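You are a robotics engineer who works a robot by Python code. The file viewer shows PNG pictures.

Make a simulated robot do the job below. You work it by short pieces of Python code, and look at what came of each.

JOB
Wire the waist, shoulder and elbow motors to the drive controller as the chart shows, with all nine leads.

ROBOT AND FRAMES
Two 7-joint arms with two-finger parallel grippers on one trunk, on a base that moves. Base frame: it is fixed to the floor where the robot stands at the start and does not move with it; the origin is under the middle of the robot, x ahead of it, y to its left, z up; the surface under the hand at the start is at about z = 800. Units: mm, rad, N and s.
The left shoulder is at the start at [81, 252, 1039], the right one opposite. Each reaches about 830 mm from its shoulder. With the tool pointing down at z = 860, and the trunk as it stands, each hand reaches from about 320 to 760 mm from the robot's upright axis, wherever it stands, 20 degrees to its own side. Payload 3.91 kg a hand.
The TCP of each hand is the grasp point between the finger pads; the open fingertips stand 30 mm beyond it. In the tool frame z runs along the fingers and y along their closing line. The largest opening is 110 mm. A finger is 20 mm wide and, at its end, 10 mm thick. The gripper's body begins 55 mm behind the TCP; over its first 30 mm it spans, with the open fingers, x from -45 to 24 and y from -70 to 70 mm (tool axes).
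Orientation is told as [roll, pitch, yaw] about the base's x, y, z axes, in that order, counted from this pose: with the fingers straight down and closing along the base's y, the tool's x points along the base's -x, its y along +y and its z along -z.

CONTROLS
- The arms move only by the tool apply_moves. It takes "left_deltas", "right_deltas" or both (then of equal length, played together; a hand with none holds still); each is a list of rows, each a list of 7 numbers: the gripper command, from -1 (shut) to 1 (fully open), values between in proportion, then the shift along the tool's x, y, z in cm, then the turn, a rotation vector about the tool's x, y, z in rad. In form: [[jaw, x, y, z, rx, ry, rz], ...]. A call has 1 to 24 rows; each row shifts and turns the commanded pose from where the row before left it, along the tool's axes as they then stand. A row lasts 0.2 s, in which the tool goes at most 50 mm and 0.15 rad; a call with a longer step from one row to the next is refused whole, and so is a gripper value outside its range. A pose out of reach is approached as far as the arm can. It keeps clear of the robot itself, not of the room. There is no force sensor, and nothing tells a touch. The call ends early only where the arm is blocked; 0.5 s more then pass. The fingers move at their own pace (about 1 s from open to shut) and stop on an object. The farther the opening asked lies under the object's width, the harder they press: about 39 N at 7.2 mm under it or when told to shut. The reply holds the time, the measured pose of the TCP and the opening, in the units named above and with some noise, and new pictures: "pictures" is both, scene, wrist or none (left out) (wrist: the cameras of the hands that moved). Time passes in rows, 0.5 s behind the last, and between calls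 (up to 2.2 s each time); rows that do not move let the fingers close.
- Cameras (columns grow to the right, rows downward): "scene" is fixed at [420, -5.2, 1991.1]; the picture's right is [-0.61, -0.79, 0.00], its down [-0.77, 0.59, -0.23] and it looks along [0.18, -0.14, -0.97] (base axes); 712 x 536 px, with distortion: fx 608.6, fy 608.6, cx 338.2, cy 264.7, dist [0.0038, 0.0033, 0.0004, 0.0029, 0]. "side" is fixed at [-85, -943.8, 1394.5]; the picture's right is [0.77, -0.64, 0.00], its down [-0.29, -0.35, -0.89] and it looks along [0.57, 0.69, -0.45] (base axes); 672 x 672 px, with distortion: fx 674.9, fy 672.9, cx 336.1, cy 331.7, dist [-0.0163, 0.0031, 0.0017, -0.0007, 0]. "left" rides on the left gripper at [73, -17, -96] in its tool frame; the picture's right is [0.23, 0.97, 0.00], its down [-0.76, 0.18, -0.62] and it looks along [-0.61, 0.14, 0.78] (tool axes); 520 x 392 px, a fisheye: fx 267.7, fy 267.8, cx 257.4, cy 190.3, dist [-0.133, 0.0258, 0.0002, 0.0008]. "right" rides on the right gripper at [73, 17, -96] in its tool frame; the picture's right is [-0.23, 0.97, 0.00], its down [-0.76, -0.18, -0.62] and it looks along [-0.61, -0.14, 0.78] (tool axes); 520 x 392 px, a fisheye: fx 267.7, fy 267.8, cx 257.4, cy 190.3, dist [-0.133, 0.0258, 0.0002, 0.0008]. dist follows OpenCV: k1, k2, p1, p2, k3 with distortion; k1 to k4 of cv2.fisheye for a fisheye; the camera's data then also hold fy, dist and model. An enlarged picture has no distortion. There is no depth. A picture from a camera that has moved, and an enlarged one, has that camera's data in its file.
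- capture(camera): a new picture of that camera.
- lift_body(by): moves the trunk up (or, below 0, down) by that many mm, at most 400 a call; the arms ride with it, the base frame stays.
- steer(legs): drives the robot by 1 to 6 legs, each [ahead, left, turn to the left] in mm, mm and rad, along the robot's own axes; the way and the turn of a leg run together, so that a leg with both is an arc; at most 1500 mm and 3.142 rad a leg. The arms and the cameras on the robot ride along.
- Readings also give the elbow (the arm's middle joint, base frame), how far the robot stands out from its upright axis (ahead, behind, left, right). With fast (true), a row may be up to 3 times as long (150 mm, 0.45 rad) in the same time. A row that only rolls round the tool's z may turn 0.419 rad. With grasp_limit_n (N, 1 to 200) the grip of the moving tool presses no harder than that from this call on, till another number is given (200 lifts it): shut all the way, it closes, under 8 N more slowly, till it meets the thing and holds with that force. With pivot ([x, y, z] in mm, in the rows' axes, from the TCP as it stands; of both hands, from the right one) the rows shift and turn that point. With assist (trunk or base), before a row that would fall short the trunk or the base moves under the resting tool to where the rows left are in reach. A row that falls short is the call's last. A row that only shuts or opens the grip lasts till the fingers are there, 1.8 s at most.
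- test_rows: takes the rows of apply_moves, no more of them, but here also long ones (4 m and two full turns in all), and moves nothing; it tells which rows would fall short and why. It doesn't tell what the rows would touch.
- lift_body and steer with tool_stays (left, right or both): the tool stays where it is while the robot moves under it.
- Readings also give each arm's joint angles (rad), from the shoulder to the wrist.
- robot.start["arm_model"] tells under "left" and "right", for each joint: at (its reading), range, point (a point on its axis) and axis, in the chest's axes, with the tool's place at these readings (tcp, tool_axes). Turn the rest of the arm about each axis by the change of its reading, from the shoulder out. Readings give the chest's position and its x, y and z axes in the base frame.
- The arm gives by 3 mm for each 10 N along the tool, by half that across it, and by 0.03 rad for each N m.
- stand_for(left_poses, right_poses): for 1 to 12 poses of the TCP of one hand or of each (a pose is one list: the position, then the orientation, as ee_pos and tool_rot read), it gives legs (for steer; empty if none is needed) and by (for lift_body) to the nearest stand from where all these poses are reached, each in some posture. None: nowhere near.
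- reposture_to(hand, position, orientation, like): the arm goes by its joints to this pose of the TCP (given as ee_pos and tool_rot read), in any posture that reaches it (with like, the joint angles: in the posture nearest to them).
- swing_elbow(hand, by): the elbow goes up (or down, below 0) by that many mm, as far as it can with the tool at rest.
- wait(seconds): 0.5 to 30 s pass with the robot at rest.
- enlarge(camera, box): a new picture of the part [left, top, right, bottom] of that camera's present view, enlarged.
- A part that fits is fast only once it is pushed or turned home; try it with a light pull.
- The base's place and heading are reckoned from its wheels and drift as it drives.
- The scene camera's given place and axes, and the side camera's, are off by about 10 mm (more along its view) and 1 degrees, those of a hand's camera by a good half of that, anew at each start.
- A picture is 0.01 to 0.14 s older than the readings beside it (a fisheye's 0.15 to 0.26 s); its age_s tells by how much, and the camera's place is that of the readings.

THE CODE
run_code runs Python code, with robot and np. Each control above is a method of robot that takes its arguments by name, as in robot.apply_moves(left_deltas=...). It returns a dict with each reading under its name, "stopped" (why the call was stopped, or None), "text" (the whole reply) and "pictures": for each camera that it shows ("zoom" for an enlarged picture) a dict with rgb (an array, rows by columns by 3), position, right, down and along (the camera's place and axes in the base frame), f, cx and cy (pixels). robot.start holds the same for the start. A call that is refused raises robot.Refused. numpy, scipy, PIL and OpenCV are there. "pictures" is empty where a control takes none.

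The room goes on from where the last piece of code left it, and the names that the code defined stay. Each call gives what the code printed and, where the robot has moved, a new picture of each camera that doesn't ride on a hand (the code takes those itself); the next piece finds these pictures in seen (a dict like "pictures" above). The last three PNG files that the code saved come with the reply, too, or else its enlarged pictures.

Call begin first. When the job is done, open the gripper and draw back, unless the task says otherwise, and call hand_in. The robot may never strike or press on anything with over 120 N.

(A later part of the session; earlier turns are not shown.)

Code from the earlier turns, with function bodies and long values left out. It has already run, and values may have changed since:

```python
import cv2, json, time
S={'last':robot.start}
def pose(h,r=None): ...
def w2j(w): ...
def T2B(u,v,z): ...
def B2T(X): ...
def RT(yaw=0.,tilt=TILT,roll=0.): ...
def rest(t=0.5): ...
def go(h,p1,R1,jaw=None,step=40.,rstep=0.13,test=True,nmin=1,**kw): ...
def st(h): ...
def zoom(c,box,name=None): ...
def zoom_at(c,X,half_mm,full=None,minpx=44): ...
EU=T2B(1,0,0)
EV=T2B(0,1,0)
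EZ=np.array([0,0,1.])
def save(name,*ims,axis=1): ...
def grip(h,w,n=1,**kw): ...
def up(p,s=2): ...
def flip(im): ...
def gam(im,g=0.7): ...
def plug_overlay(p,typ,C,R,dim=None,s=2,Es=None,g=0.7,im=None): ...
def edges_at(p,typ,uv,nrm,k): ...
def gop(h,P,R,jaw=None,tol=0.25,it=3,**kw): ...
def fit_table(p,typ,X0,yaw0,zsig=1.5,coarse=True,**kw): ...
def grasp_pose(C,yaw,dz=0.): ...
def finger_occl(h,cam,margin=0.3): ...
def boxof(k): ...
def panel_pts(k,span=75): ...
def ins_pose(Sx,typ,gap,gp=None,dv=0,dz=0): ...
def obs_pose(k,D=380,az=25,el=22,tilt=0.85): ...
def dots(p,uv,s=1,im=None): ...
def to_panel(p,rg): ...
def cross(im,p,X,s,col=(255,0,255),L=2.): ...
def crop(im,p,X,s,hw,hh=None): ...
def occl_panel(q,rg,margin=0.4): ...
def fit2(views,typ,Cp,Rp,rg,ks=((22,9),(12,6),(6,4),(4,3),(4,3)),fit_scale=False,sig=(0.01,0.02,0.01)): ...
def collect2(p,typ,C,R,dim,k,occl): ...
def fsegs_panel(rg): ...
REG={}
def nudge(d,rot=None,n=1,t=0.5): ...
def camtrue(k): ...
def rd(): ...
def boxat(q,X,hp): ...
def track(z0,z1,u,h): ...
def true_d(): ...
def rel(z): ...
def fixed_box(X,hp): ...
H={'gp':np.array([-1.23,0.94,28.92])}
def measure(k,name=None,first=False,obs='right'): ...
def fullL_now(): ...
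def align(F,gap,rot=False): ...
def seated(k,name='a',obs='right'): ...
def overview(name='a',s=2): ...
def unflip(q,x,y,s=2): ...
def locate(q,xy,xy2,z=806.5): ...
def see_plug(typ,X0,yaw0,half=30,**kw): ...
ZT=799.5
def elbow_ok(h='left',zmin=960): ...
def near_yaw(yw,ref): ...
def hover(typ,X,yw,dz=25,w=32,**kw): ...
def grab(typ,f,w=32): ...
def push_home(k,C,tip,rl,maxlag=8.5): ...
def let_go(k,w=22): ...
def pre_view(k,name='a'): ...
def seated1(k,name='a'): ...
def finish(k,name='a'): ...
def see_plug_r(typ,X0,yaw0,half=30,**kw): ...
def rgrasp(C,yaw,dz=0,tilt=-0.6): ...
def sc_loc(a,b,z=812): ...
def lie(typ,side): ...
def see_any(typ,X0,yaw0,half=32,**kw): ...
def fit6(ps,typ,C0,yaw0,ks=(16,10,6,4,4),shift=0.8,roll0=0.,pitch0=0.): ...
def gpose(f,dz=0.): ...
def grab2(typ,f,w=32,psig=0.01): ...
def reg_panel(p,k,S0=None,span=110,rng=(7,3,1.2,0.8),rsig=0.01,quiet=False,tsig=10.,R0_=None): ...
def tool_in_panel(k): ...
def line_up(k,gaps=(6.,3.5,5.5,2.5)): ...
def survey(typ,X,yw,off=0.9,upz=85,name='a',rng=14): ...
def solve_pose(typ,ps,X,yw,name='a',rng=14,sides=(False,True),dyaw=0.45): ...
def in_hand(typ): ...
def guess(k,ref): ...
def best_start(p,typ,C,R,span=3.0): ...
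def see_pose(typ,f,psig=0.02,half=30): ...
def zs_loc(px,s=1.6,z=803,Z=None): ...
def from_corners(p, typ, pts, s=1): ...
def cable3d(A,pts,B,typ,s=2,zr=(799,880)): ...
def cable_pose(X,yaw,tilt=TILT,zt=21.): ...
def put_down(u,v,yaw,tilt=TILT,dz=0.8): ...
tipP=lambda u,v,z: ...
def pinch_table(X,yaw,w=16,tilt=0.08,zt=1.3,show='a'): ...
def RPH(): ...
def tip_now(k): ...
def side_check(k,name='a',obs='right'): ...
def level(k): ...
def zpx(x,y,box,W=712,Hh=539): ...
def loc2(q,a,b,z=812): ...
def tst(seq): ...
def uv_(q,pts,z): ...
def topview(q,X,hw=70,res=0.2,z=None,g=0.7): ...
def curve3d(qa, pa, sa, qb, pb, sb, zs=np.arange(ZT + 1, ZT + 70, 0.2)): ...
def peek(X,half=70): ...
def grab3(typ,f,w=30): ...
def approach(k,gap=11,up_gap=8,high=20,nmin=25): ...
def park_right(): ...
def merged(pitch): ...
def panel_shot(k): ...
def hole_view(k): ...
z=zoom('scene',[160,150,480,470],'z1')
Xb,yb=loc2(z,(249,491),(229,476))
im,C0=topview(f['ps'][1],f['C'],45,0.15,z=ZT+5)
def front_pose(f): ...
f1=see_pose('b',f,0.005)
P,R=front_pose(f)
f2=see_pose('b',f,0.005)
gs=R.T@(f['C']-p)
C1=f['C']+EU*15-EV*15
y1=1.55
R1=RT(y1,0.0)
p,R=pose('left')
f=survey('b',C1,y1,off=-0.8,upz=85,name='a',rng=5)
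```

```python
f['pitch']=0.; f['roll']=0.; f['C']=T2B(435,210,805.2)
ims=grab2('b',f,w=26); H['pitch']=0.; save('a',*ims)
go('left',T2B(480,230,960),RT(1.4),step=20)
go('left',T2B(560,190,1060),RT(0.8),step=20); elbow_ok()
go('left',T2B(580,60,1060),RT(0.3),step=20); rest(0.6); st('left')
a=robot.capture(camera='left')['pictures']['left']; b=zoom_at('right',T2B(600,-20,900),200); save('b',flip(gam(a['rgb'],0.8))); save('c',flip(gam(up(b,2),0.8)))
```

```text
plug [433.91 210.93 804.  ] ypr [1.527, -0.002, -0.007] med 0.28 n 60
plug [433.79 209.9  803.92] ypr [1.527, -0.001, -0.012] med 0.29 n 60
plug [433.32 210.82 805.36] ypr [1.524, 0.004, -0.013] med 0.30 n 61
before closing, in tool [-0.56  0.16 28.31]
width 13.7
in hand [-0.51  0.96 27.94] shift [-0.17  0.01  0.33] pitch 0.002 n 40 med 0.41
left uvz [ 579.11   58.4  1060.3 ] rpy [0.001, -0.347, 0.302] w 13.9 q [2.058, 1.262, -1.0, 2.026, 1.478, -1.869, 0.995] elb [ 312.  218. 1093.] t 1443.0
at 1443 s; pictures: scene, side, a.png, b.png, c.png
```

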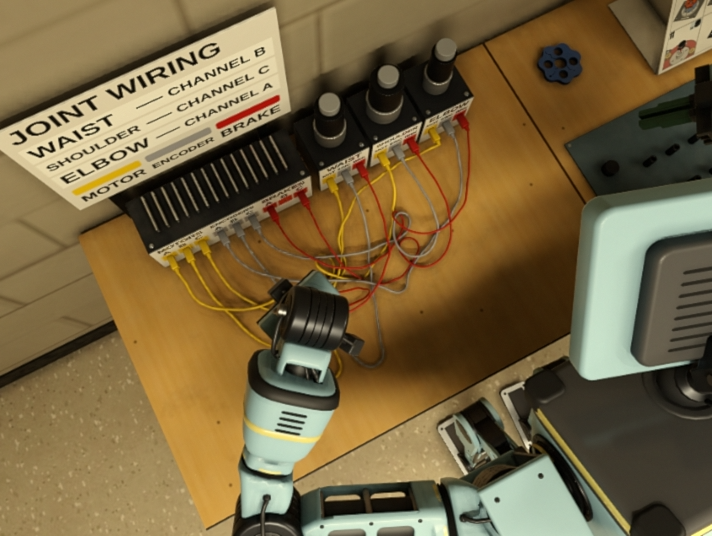

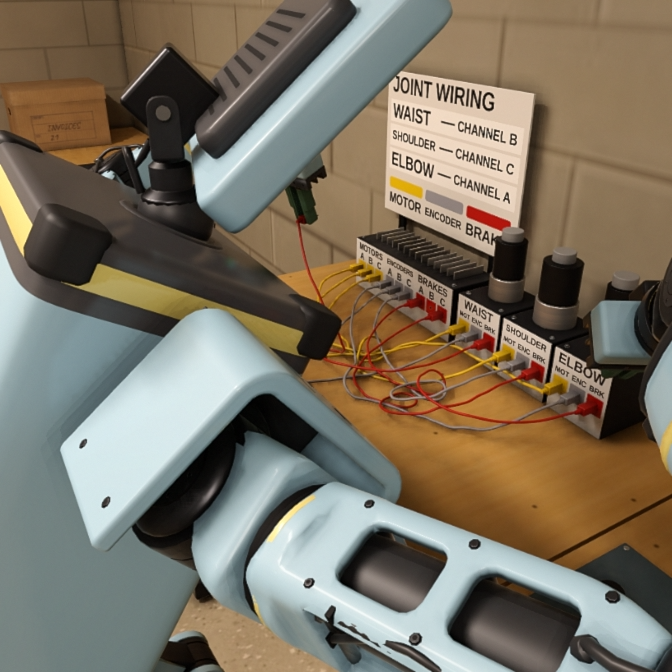

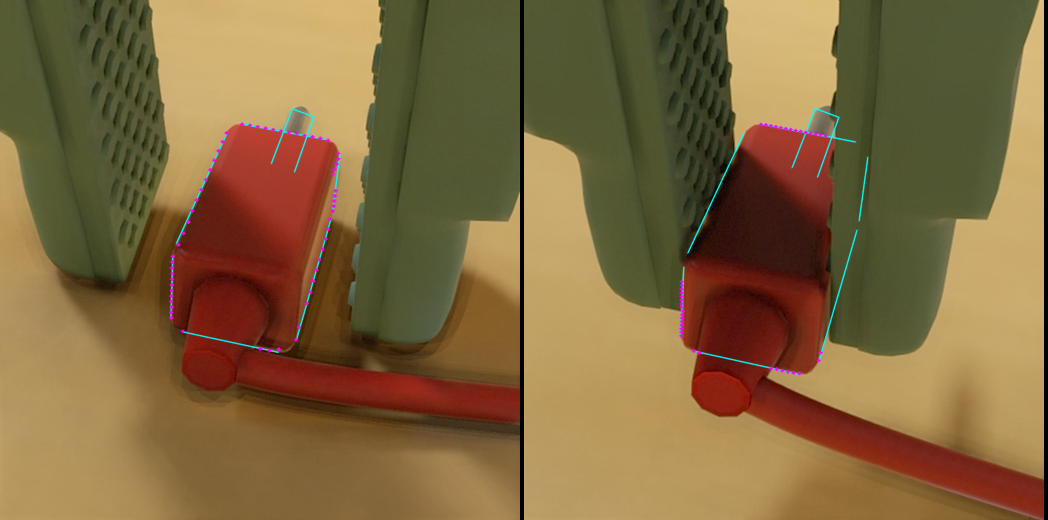

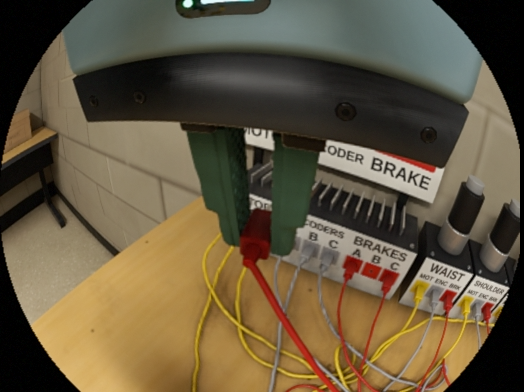

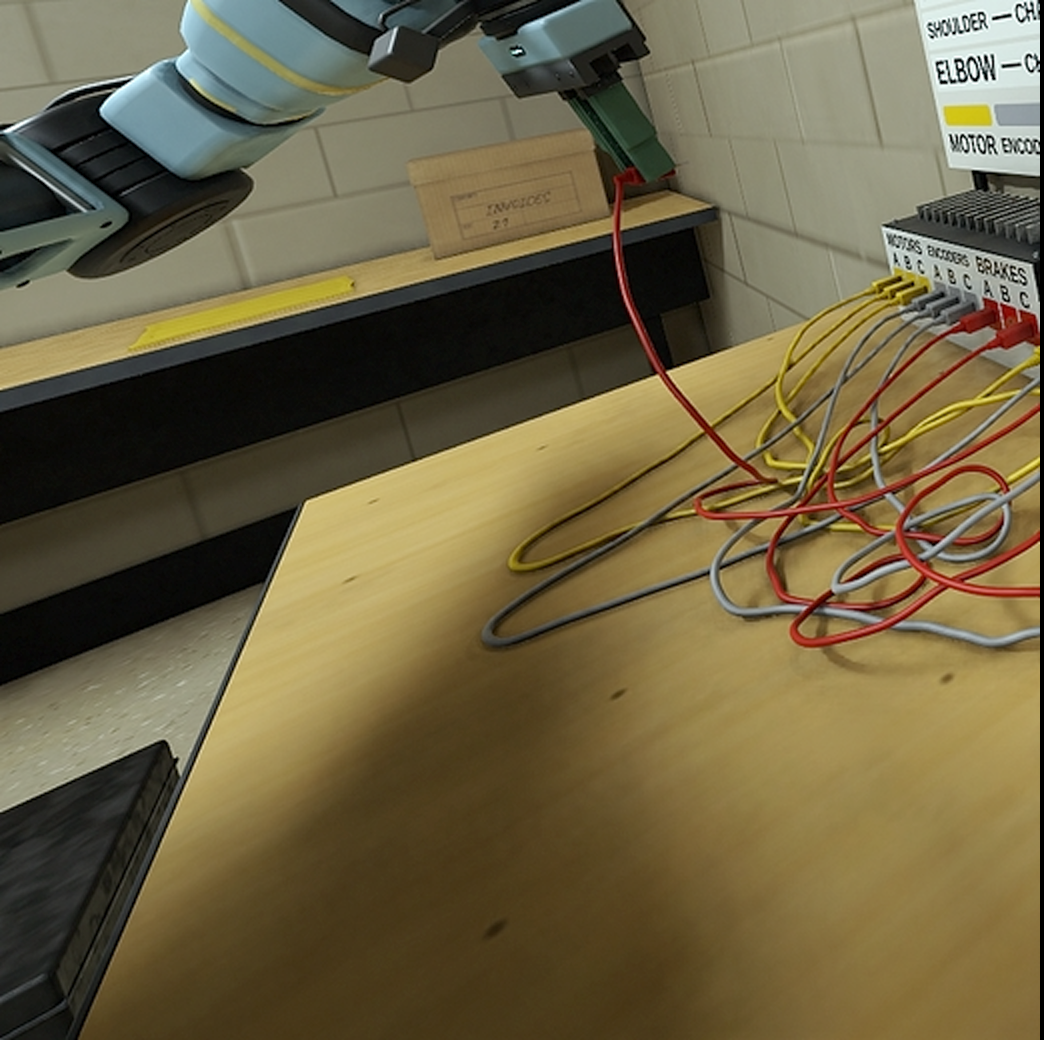

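```python
go('left',T2B(700,-10,1020),RT(0.0),step=18)
guess('bB','bA'); approach('bB',8,up_gap=5,high=25); g=pre_view('bB','a'); print(H['gp'])
z2=zoom('side',[340,260,500,420],'z2')
```

```text
panel bB [805.81 -24.3  846.15] rot [-0.006, 0.008, 0.008] n 90 med 0.025 sd [0.08 0.03 0.06]
left uvz [759.48 -24.11 873.7 ] rpy [-0.004, -0.348, 0.013] w 13.9 q [1.791, 0.805, -1.166, 1.48, 1.133, -1.428, 0.625] elb [ 429.  128. 1015.] t 1450.7
tip [-9.43  0.98 -1.44] 82 0.023
in hand [-1.11  0.96 28.36] shift [ 0.71  0.01 -0.18] pitch 0.017 n 31 med 0.24
[-0.51  0.96 27.94]
at 1451 s; pictures: scene, side, a.png, z2.png
```

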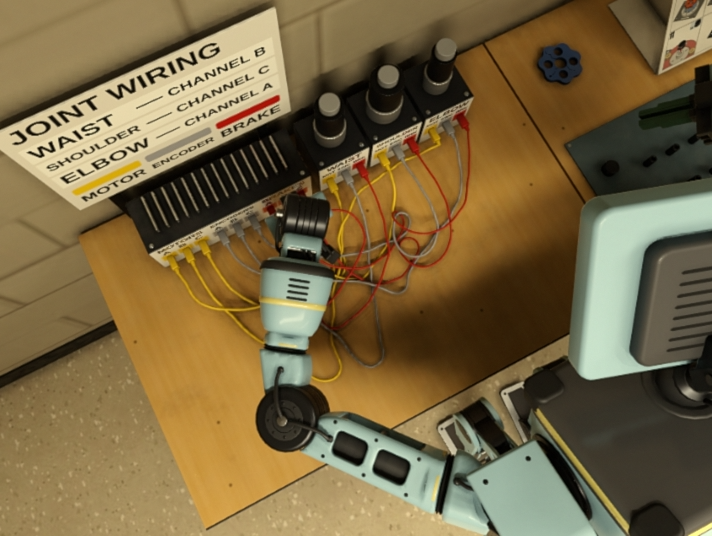

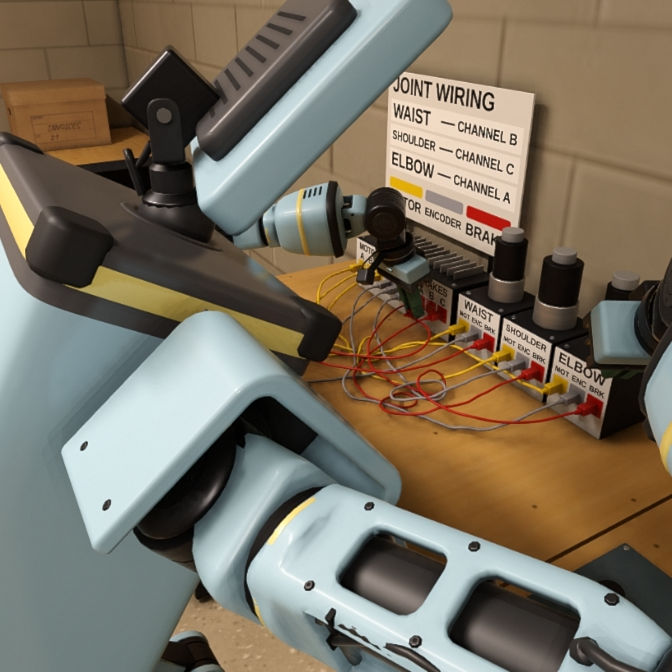

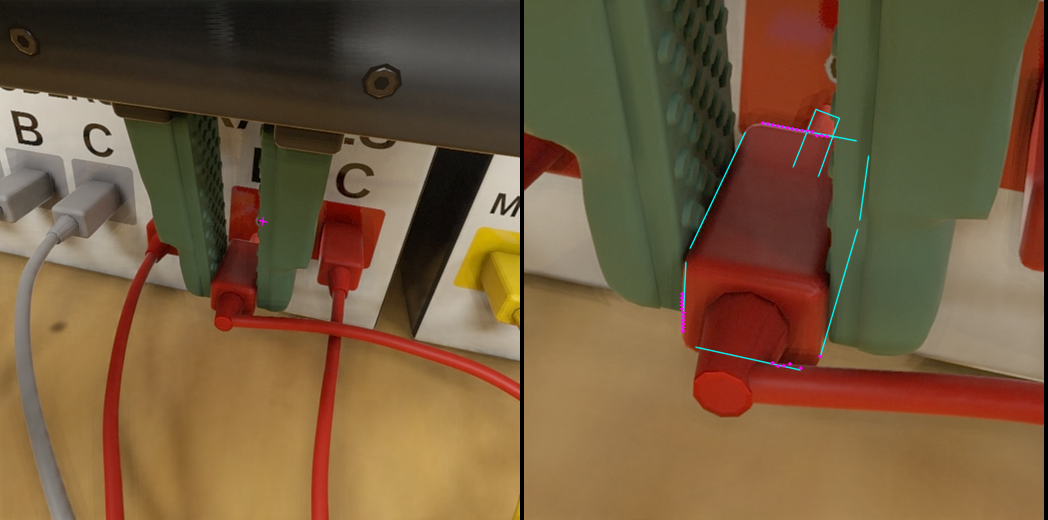

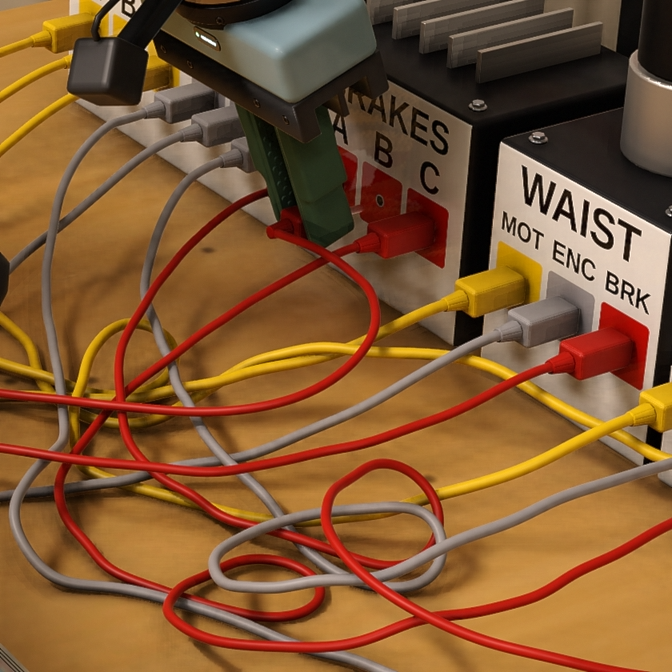

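```python
H['gp']=H['gp']*0.6+g*0.4
C,tip,rl=tip_now('bB'); nudge(rl['R']@(np.array([-7,0,0])-tip),t=0.6)
level('bB'); lu=line_up('bB'); save('a',hole_view('bB'))
```

```text
tip [-2.27  0.19  0.43] aim [-2.45  0.04  0.09] spread [0.28 0.4  0.21] 77 sd [0.08 0.04 0.06]
at 1458 s; pictures: scene, side, a.png
```

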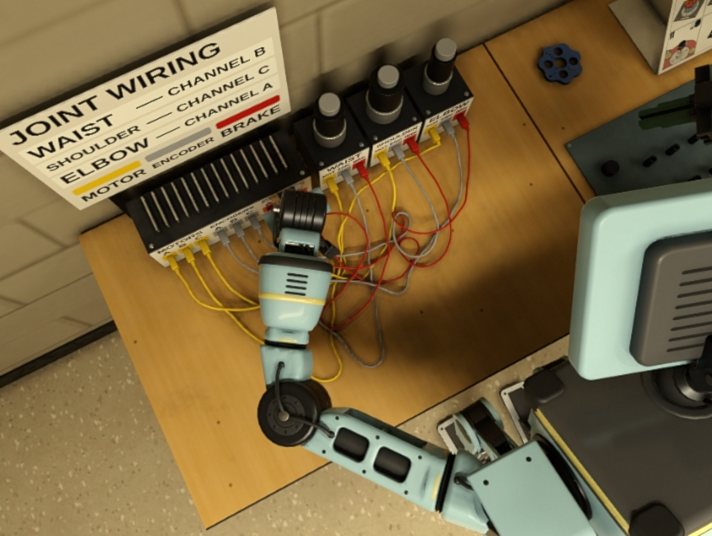

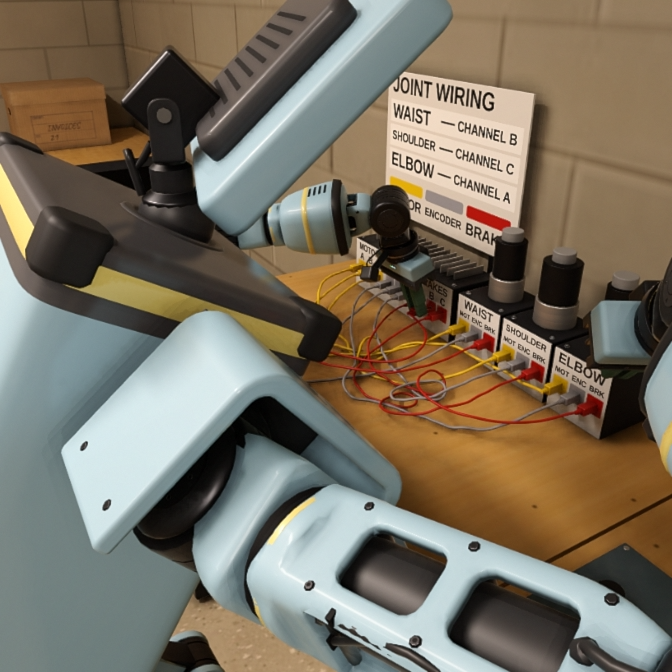

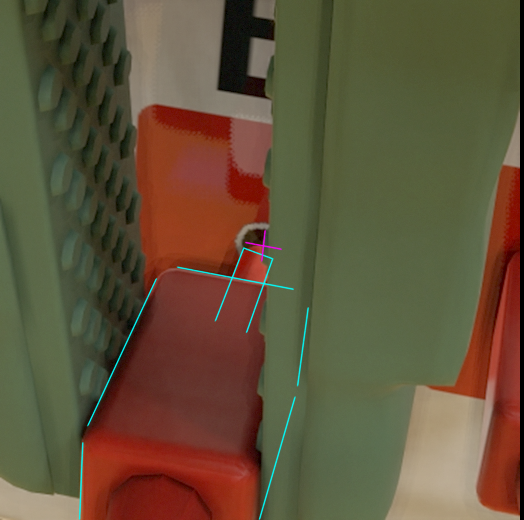

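```python
C,tip,rl=lu; tip=tip.copy(); tip[1]=-0.3; tip[2]=0.3
ok=push_home('bB',C,tip,rl); print('home',ok)
if ok: let_go('bB'); im=seated1('bB','a')
z2=zoom('side',[340,260,500,420],'z2')
```

```text
push C [-25.51   0.13   0.4 ] in 2.3 lag 0.7 pitch -0.336
  push C [-23.75   0.29   0.5 ] in 4.1 lag 2.4 pitch -0.333
  push C [-20.19   0.2    0.59] in 7.6 lag 2.4 pitch -0.331
  push C [-18.81   0.16   0.71] in 9.0 lag 4.5 pitch -0.326
  push C [-14.07   0.23   0.59] in 13.7 lag 3.2 pitch -0.33
  push C [-14.01   0.17   0.6 ] in 13.8 lag 5.2 pitch -0.328
  push C [-14.02   0.2    0.76] in 13.8 lag 7.2 pitch -0.321
  light pull C [-14.02   0.17   0.24] -0.342
home True
seated bB [-14.09   0.58  -0.02] [0.027, 0.008, 0.027] 79
at 1471 s; pictures: scene, side, a.png, z2.png
```

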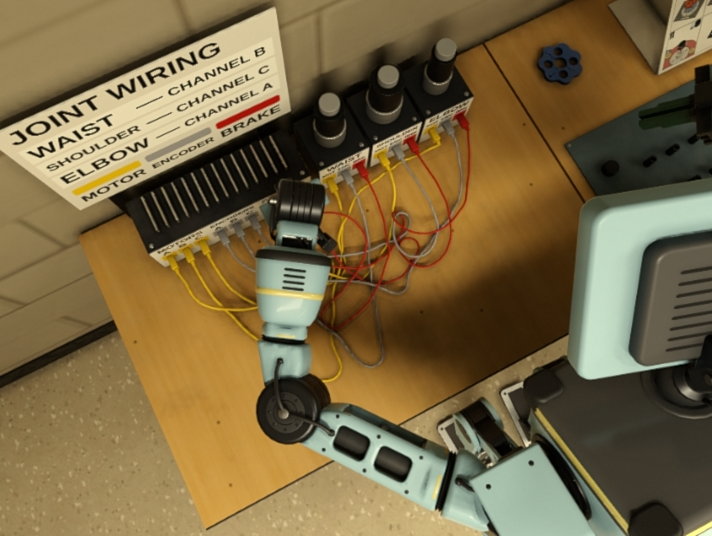

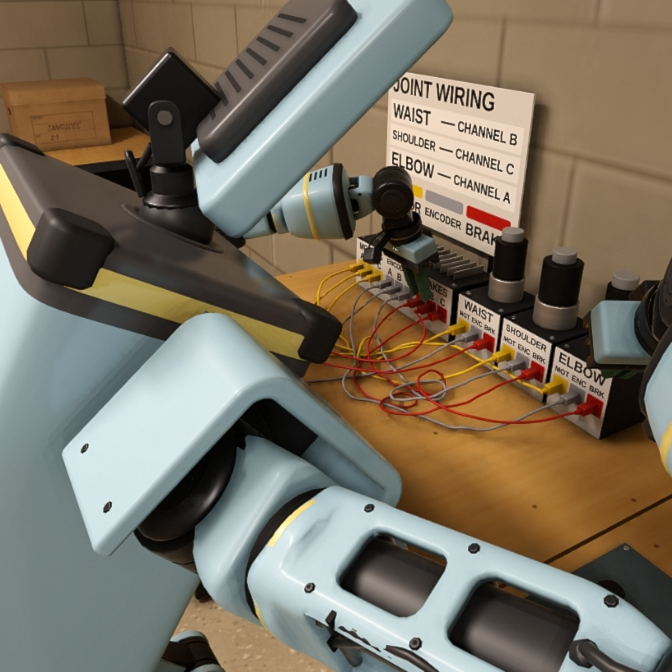

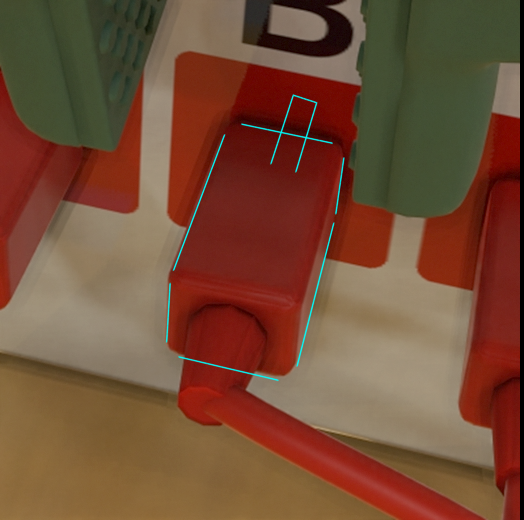

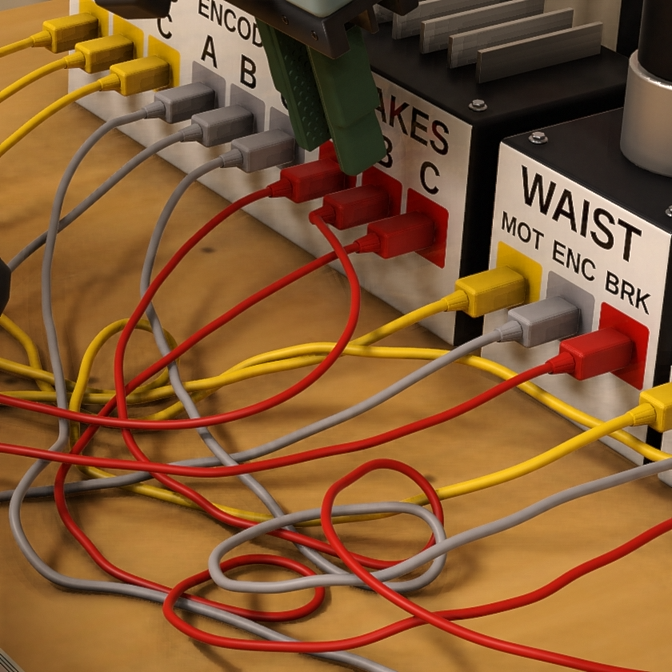

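```python
for t_ in 'meb': lie(t_,False)
p,R=pose('left'); go('left',p+EZ*50-EU*25,R,step=25)
def inspect_group(keys):
    mid=REG['left',keys[1]]
    go('left',mid-EU*55+EZ*105-EV*10,RT(0,0.2),jaw=1.0,step=30); elbow_ok(); rest(0.7)
    q=rel(zoom_at('left',mid-EU*15,58,fullL_now())); rl=reg_panel(q,keys[1],mid,span=45,rng=(5,3,1.2,0.8),tsig=3)
    qq=to_panel(q,rl); B=boxof(keys[1]); im=None
    for k in keys:
        qq2=dict(qq) if im is None else dict(qq,rgb=im)
        im=plug_overlay(qq2,'m',np.array([-14.3,B[k]-B[keys[1]],0.]),np.eye(3),s=1,g=1.0)
    return flip(im),flip(q['rgb'])
res={}
for keys in(['mA','mB','mC'],['eA','eB','eC'],['bA','bB','bC']):
    res[keys[0]]=inspect_group(keys)
for n,k in zip('abc',['mA','eA','bA']): save(n,*[cv2.resize(gam(x,0.8)[60:460],None,fx=1.3,fy=1.3,interpolation=cv2.INTER_CUBIC) for x in res[k]])
```

```text
panel mB [803.41 188.45 847.01] rot [-0.008, 0.001, 0.009] n 88 med 0.011 sd [0.07 0.02 0.1 ]
panel eB [804.8   82.04 847.12] rot [-0.008, 0.006, 0.008] n 89 med 0.009 sd [0.07 0.02 0.1 ]
panel bB [805.88 -22.76 847.27] rot [-0.006, 0.004, 0.011] n 89 med 0.012 sd [0.07 0.02 0.09]
at 1479 s; pictures: scene, side, a.png, b.png, c.png
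```

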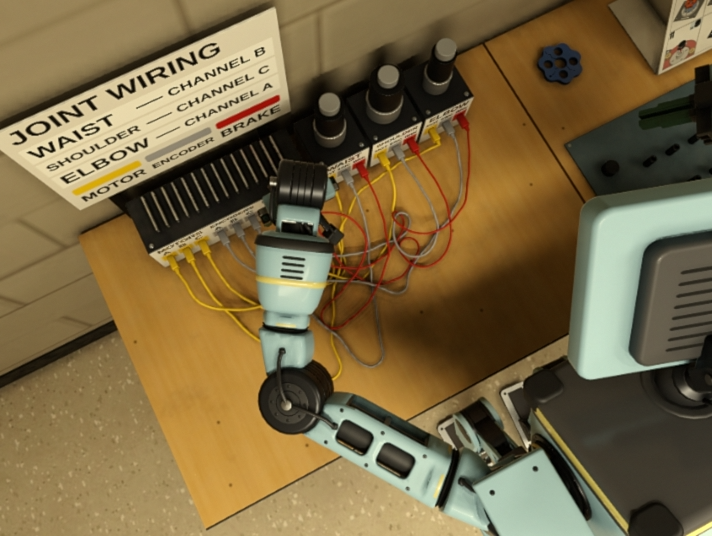

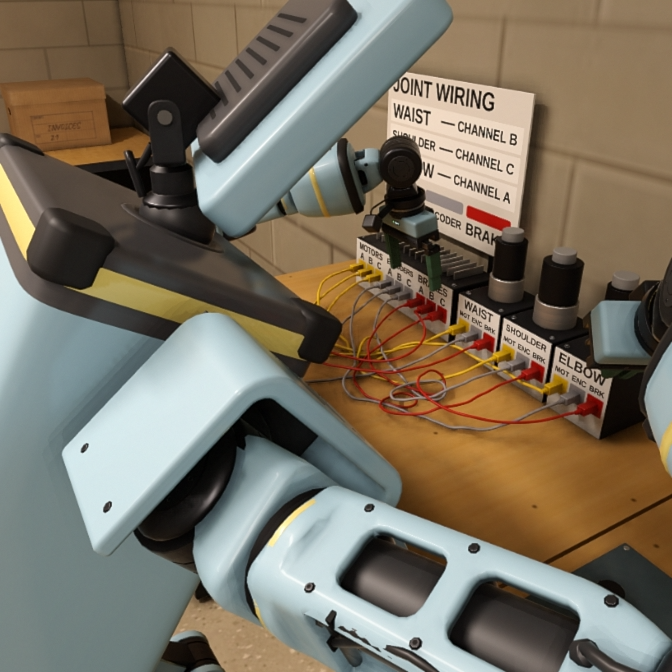

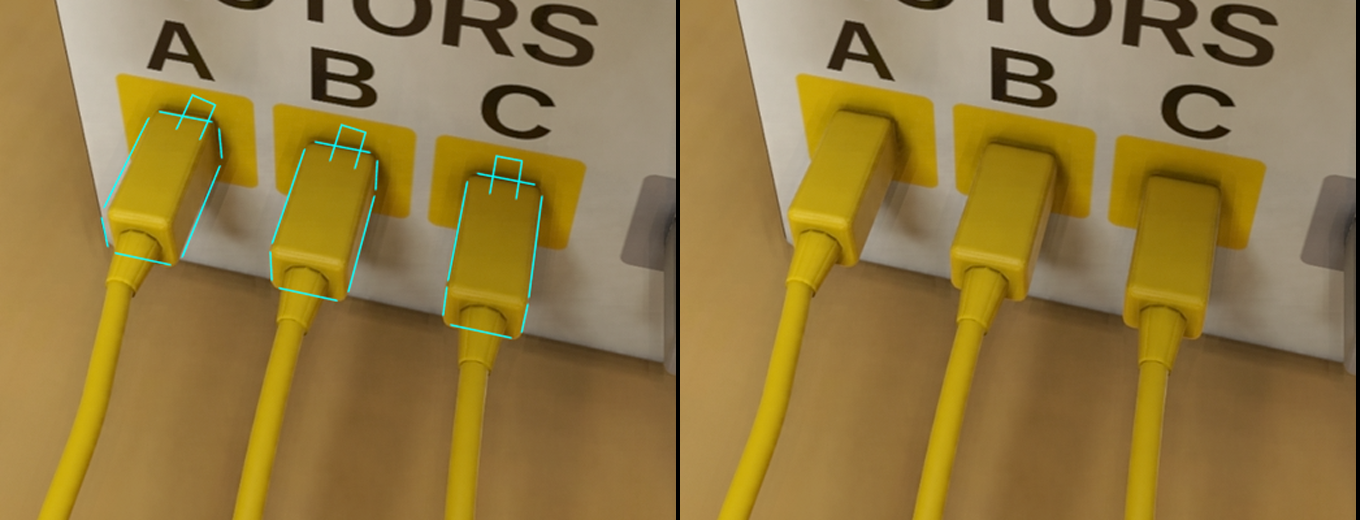

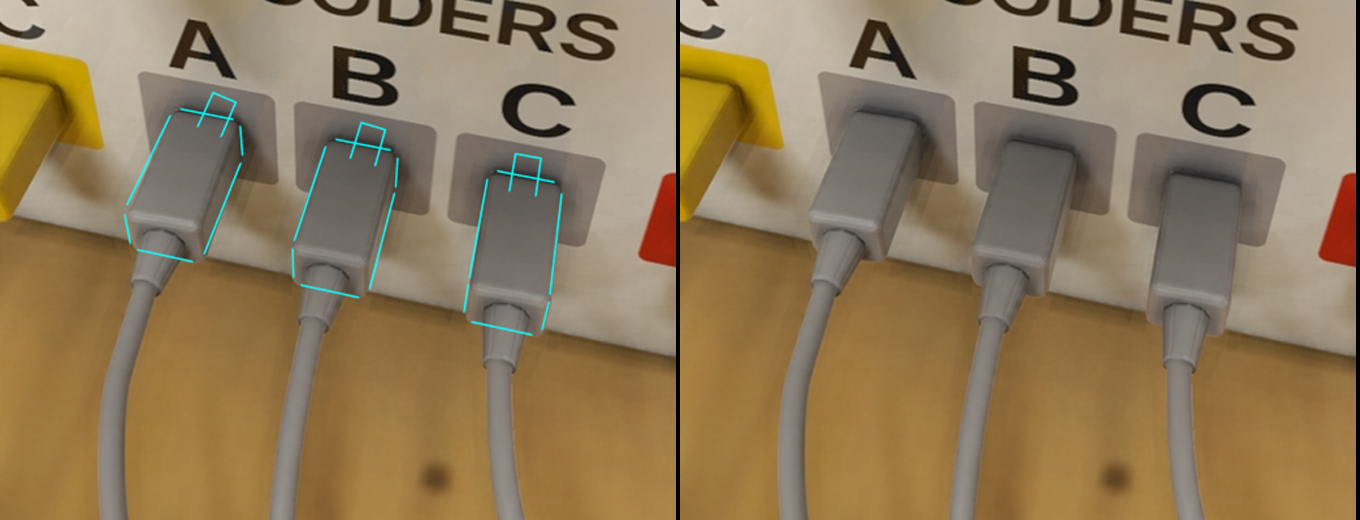

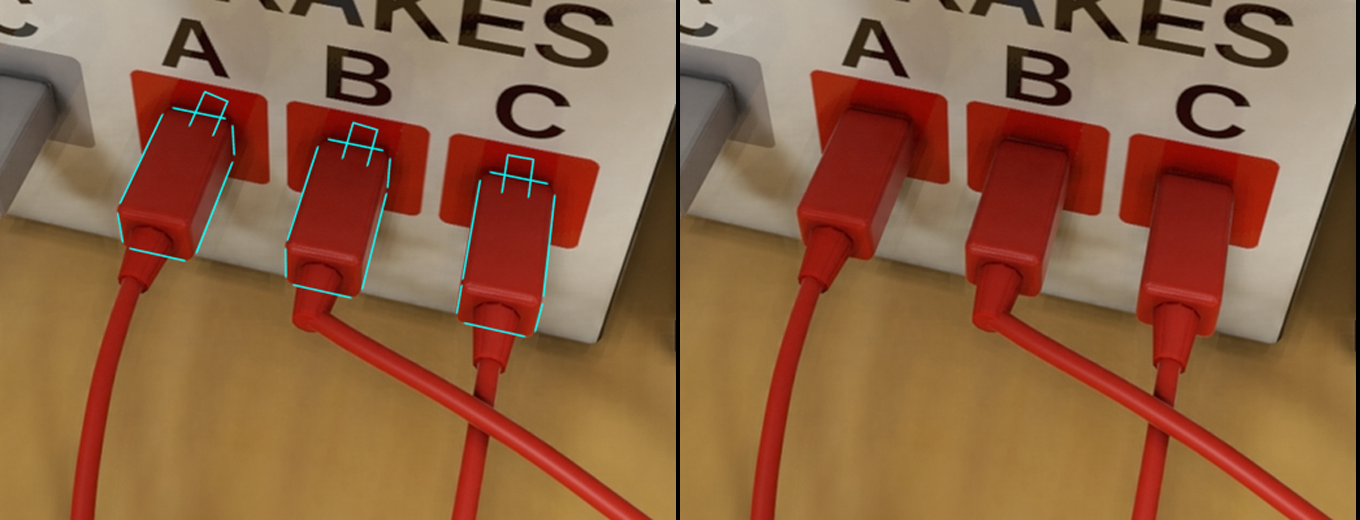

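```python
for keys in(['mW','eW','bW'],['mS','eS','bS'],['mE','eE','bE']):
    res[keys[0]]=inspect_group(keys)
for n,k in zip('abc',['mW','mS','mE']): save(n,*[cv2.resize(gam(x,0.8)[40:440],None,fx=1.3,fy=1.3,interpolation=cv2.INTER_CUBIC) for x in res[k]])
```

```text
panel eW [ 806.79 -153.21  846.5 ] rot [-0.006, 0.007, 0.014] n 88 med 0.043 sd [0.08 0.02 0.11]
panel eS [ 807.77 -266.14  846.9 ] rot [-0.007, 0.006, 0.012] n 90 med 0.045 sd [0.08 0.02 0.1 ]
panel eE [ 809.25 -381.12  846.16] rot [-0.007, 0.007, 0.012] n 89 med 0.046 sd [0.08 0.02 0.1 ]
at 1485 s; pictures: scene, side, a.png, b.png, c.png
```

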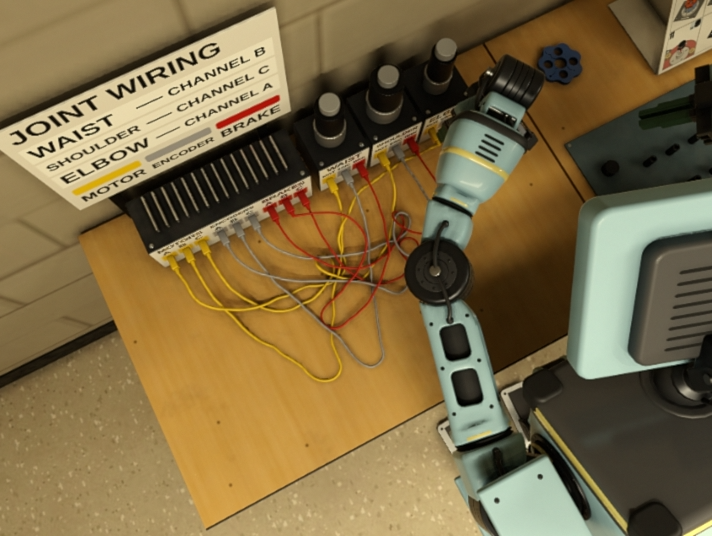

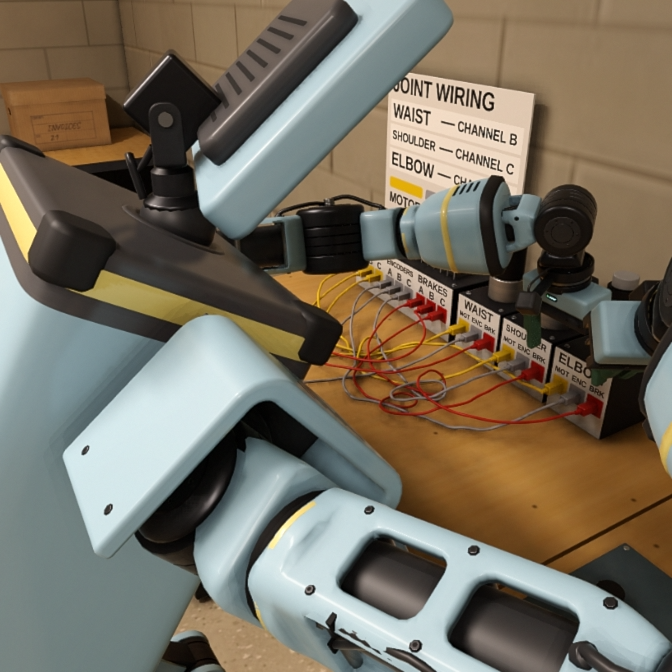

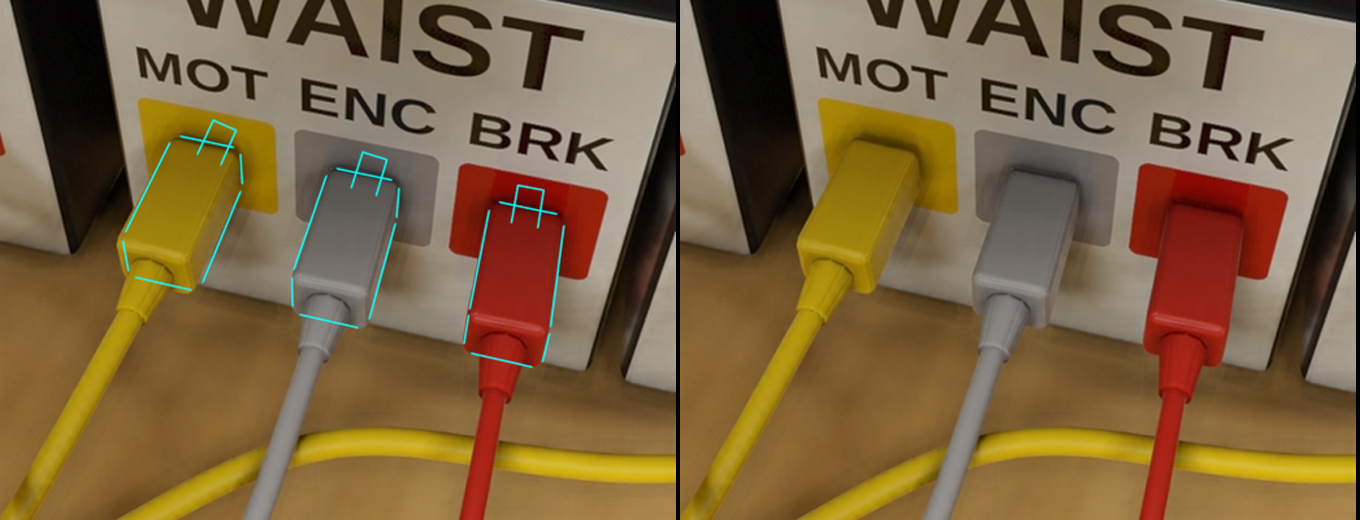

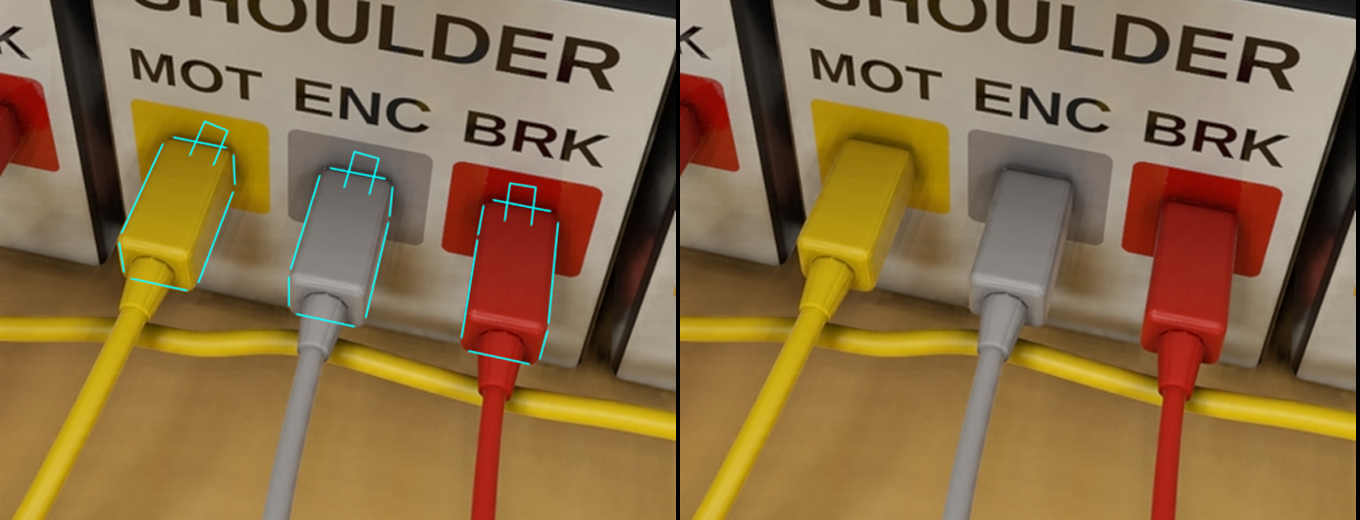

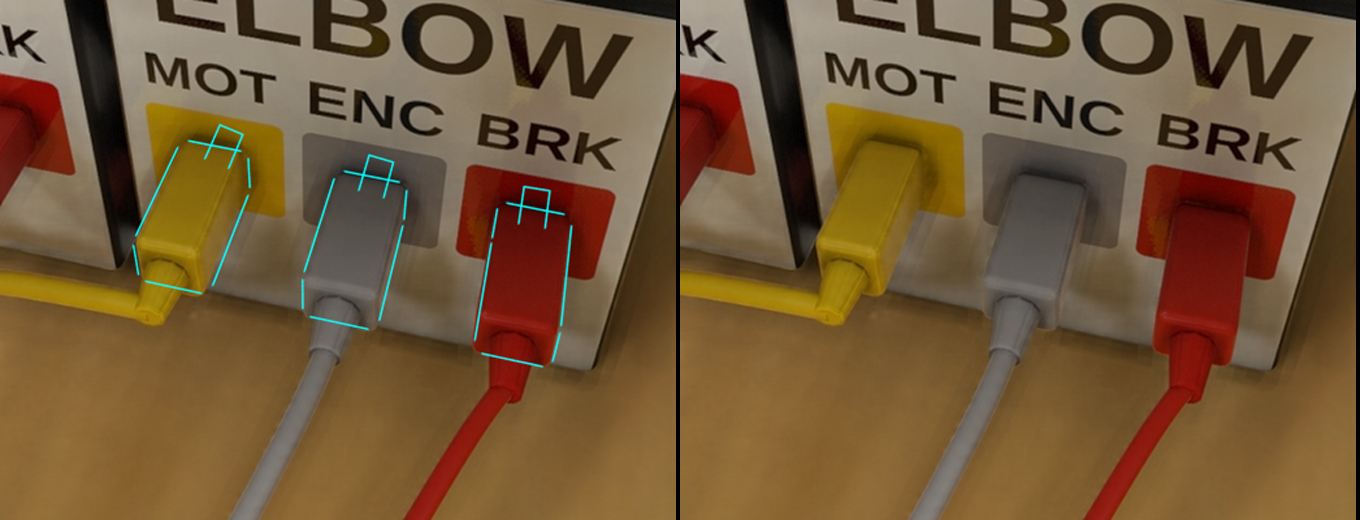

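```python
p,R=pose('left'); go('left',p+EZ*60-EU*80,R,jaw=1.0,step=30)
go('left',T2B(540,60,1080),RT(0.0),jaw=1.0); go('left',T2B(420,330,1100),RT(0.0),jaw=1.0)
go('right',T2B(470,-780,1150),RT(0.6,0.6),jaw=1.0,step=30)
rest(3.0); st('left'); st('right')
z=zoom('scene',[140,100,500,400],'z1'); z2=zoom('side',[370,60,550,240],'z2')
s0=robot.start['pictures']['scene']['rgb']; s1=robot.capture(camera='scene')['pictures']['scene']['rgb']; save('a',s0,s1)
```

```text
left uvz [ 419.28  329.86 1099.3 ] rpy [0.002, -0.352, 0.002] w 109.8 q [2.253, 1.81, -1.012, 1.566, 1.621, -1.915, -0.22] elb [ 133.  236. 1083.] t 1496.4
right uvz [ 469.29 -778.9  1148.3 ] rpy [0.002, -0.599, 0.6] w 110.1 q [0.037, 1.501, 1.395, 2.037, 2.012, -1.77, -0.01] elb [ 195. -930. 1079.] t 1496.4
at 1496 s; pictures: scene, side, z1.png, z2.png, a.png
```

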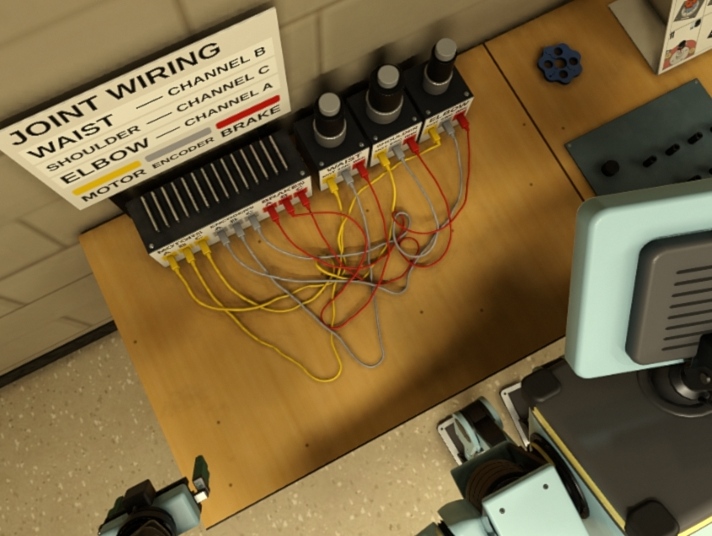

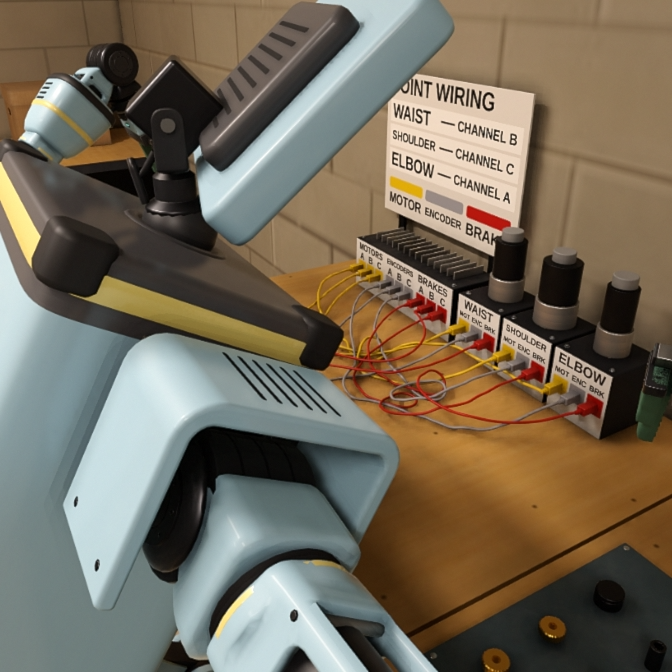

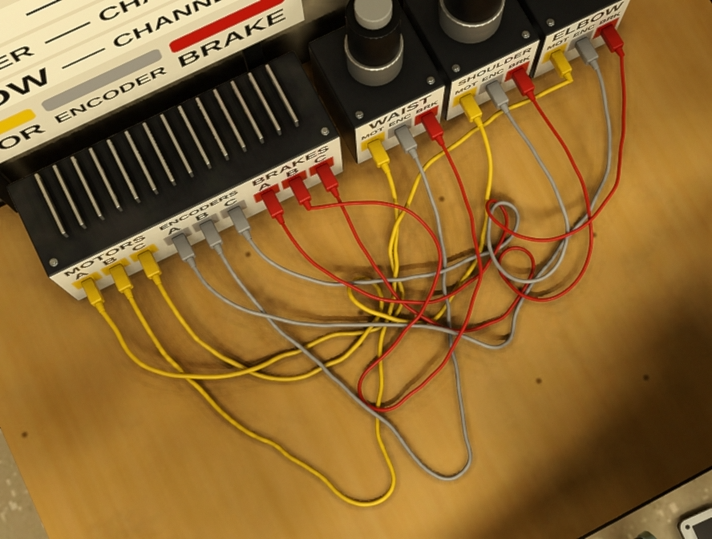

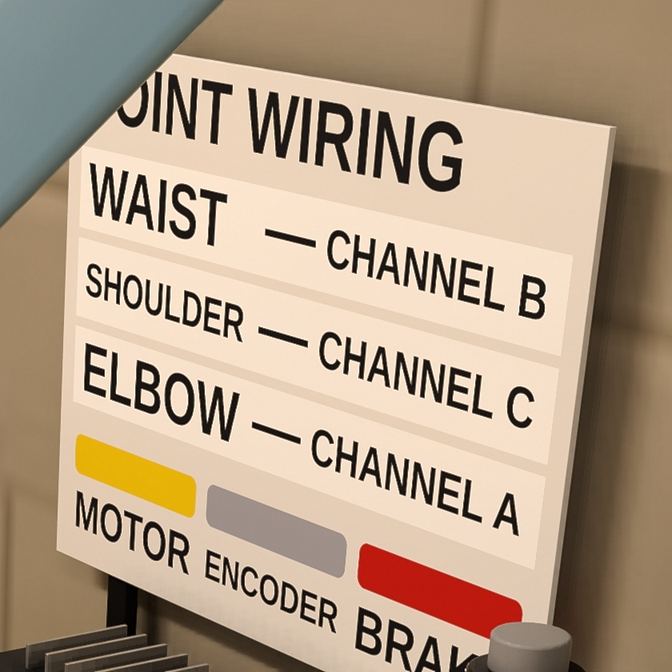

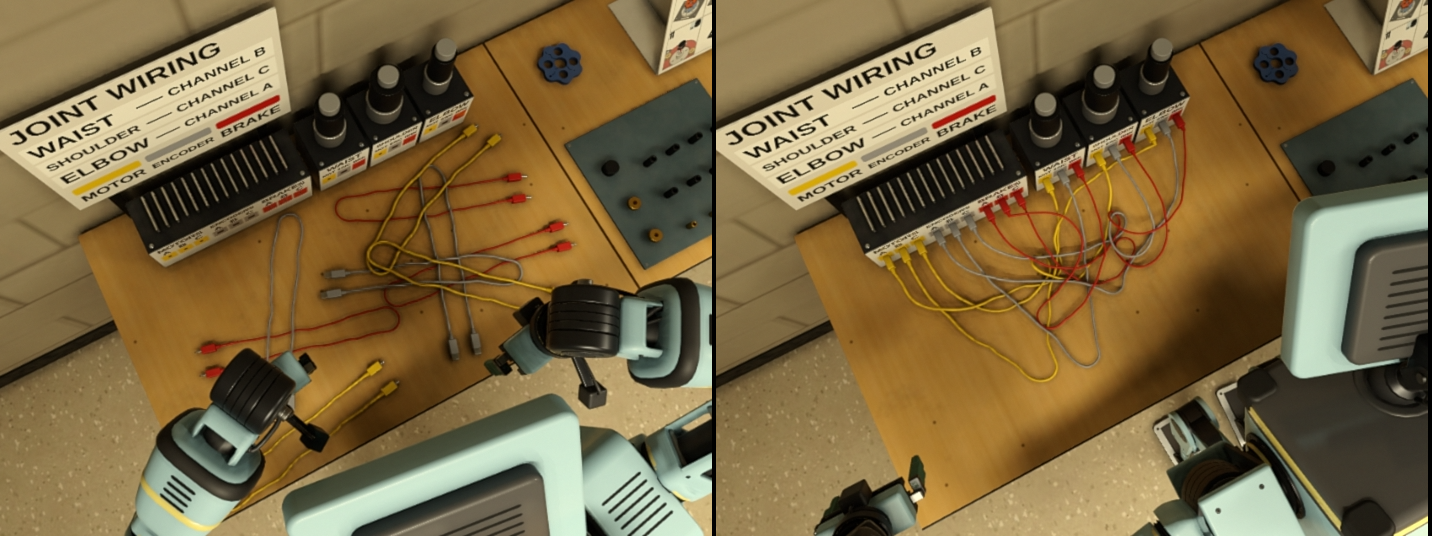

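Request:
hand_in()

```text
Handed in.
```

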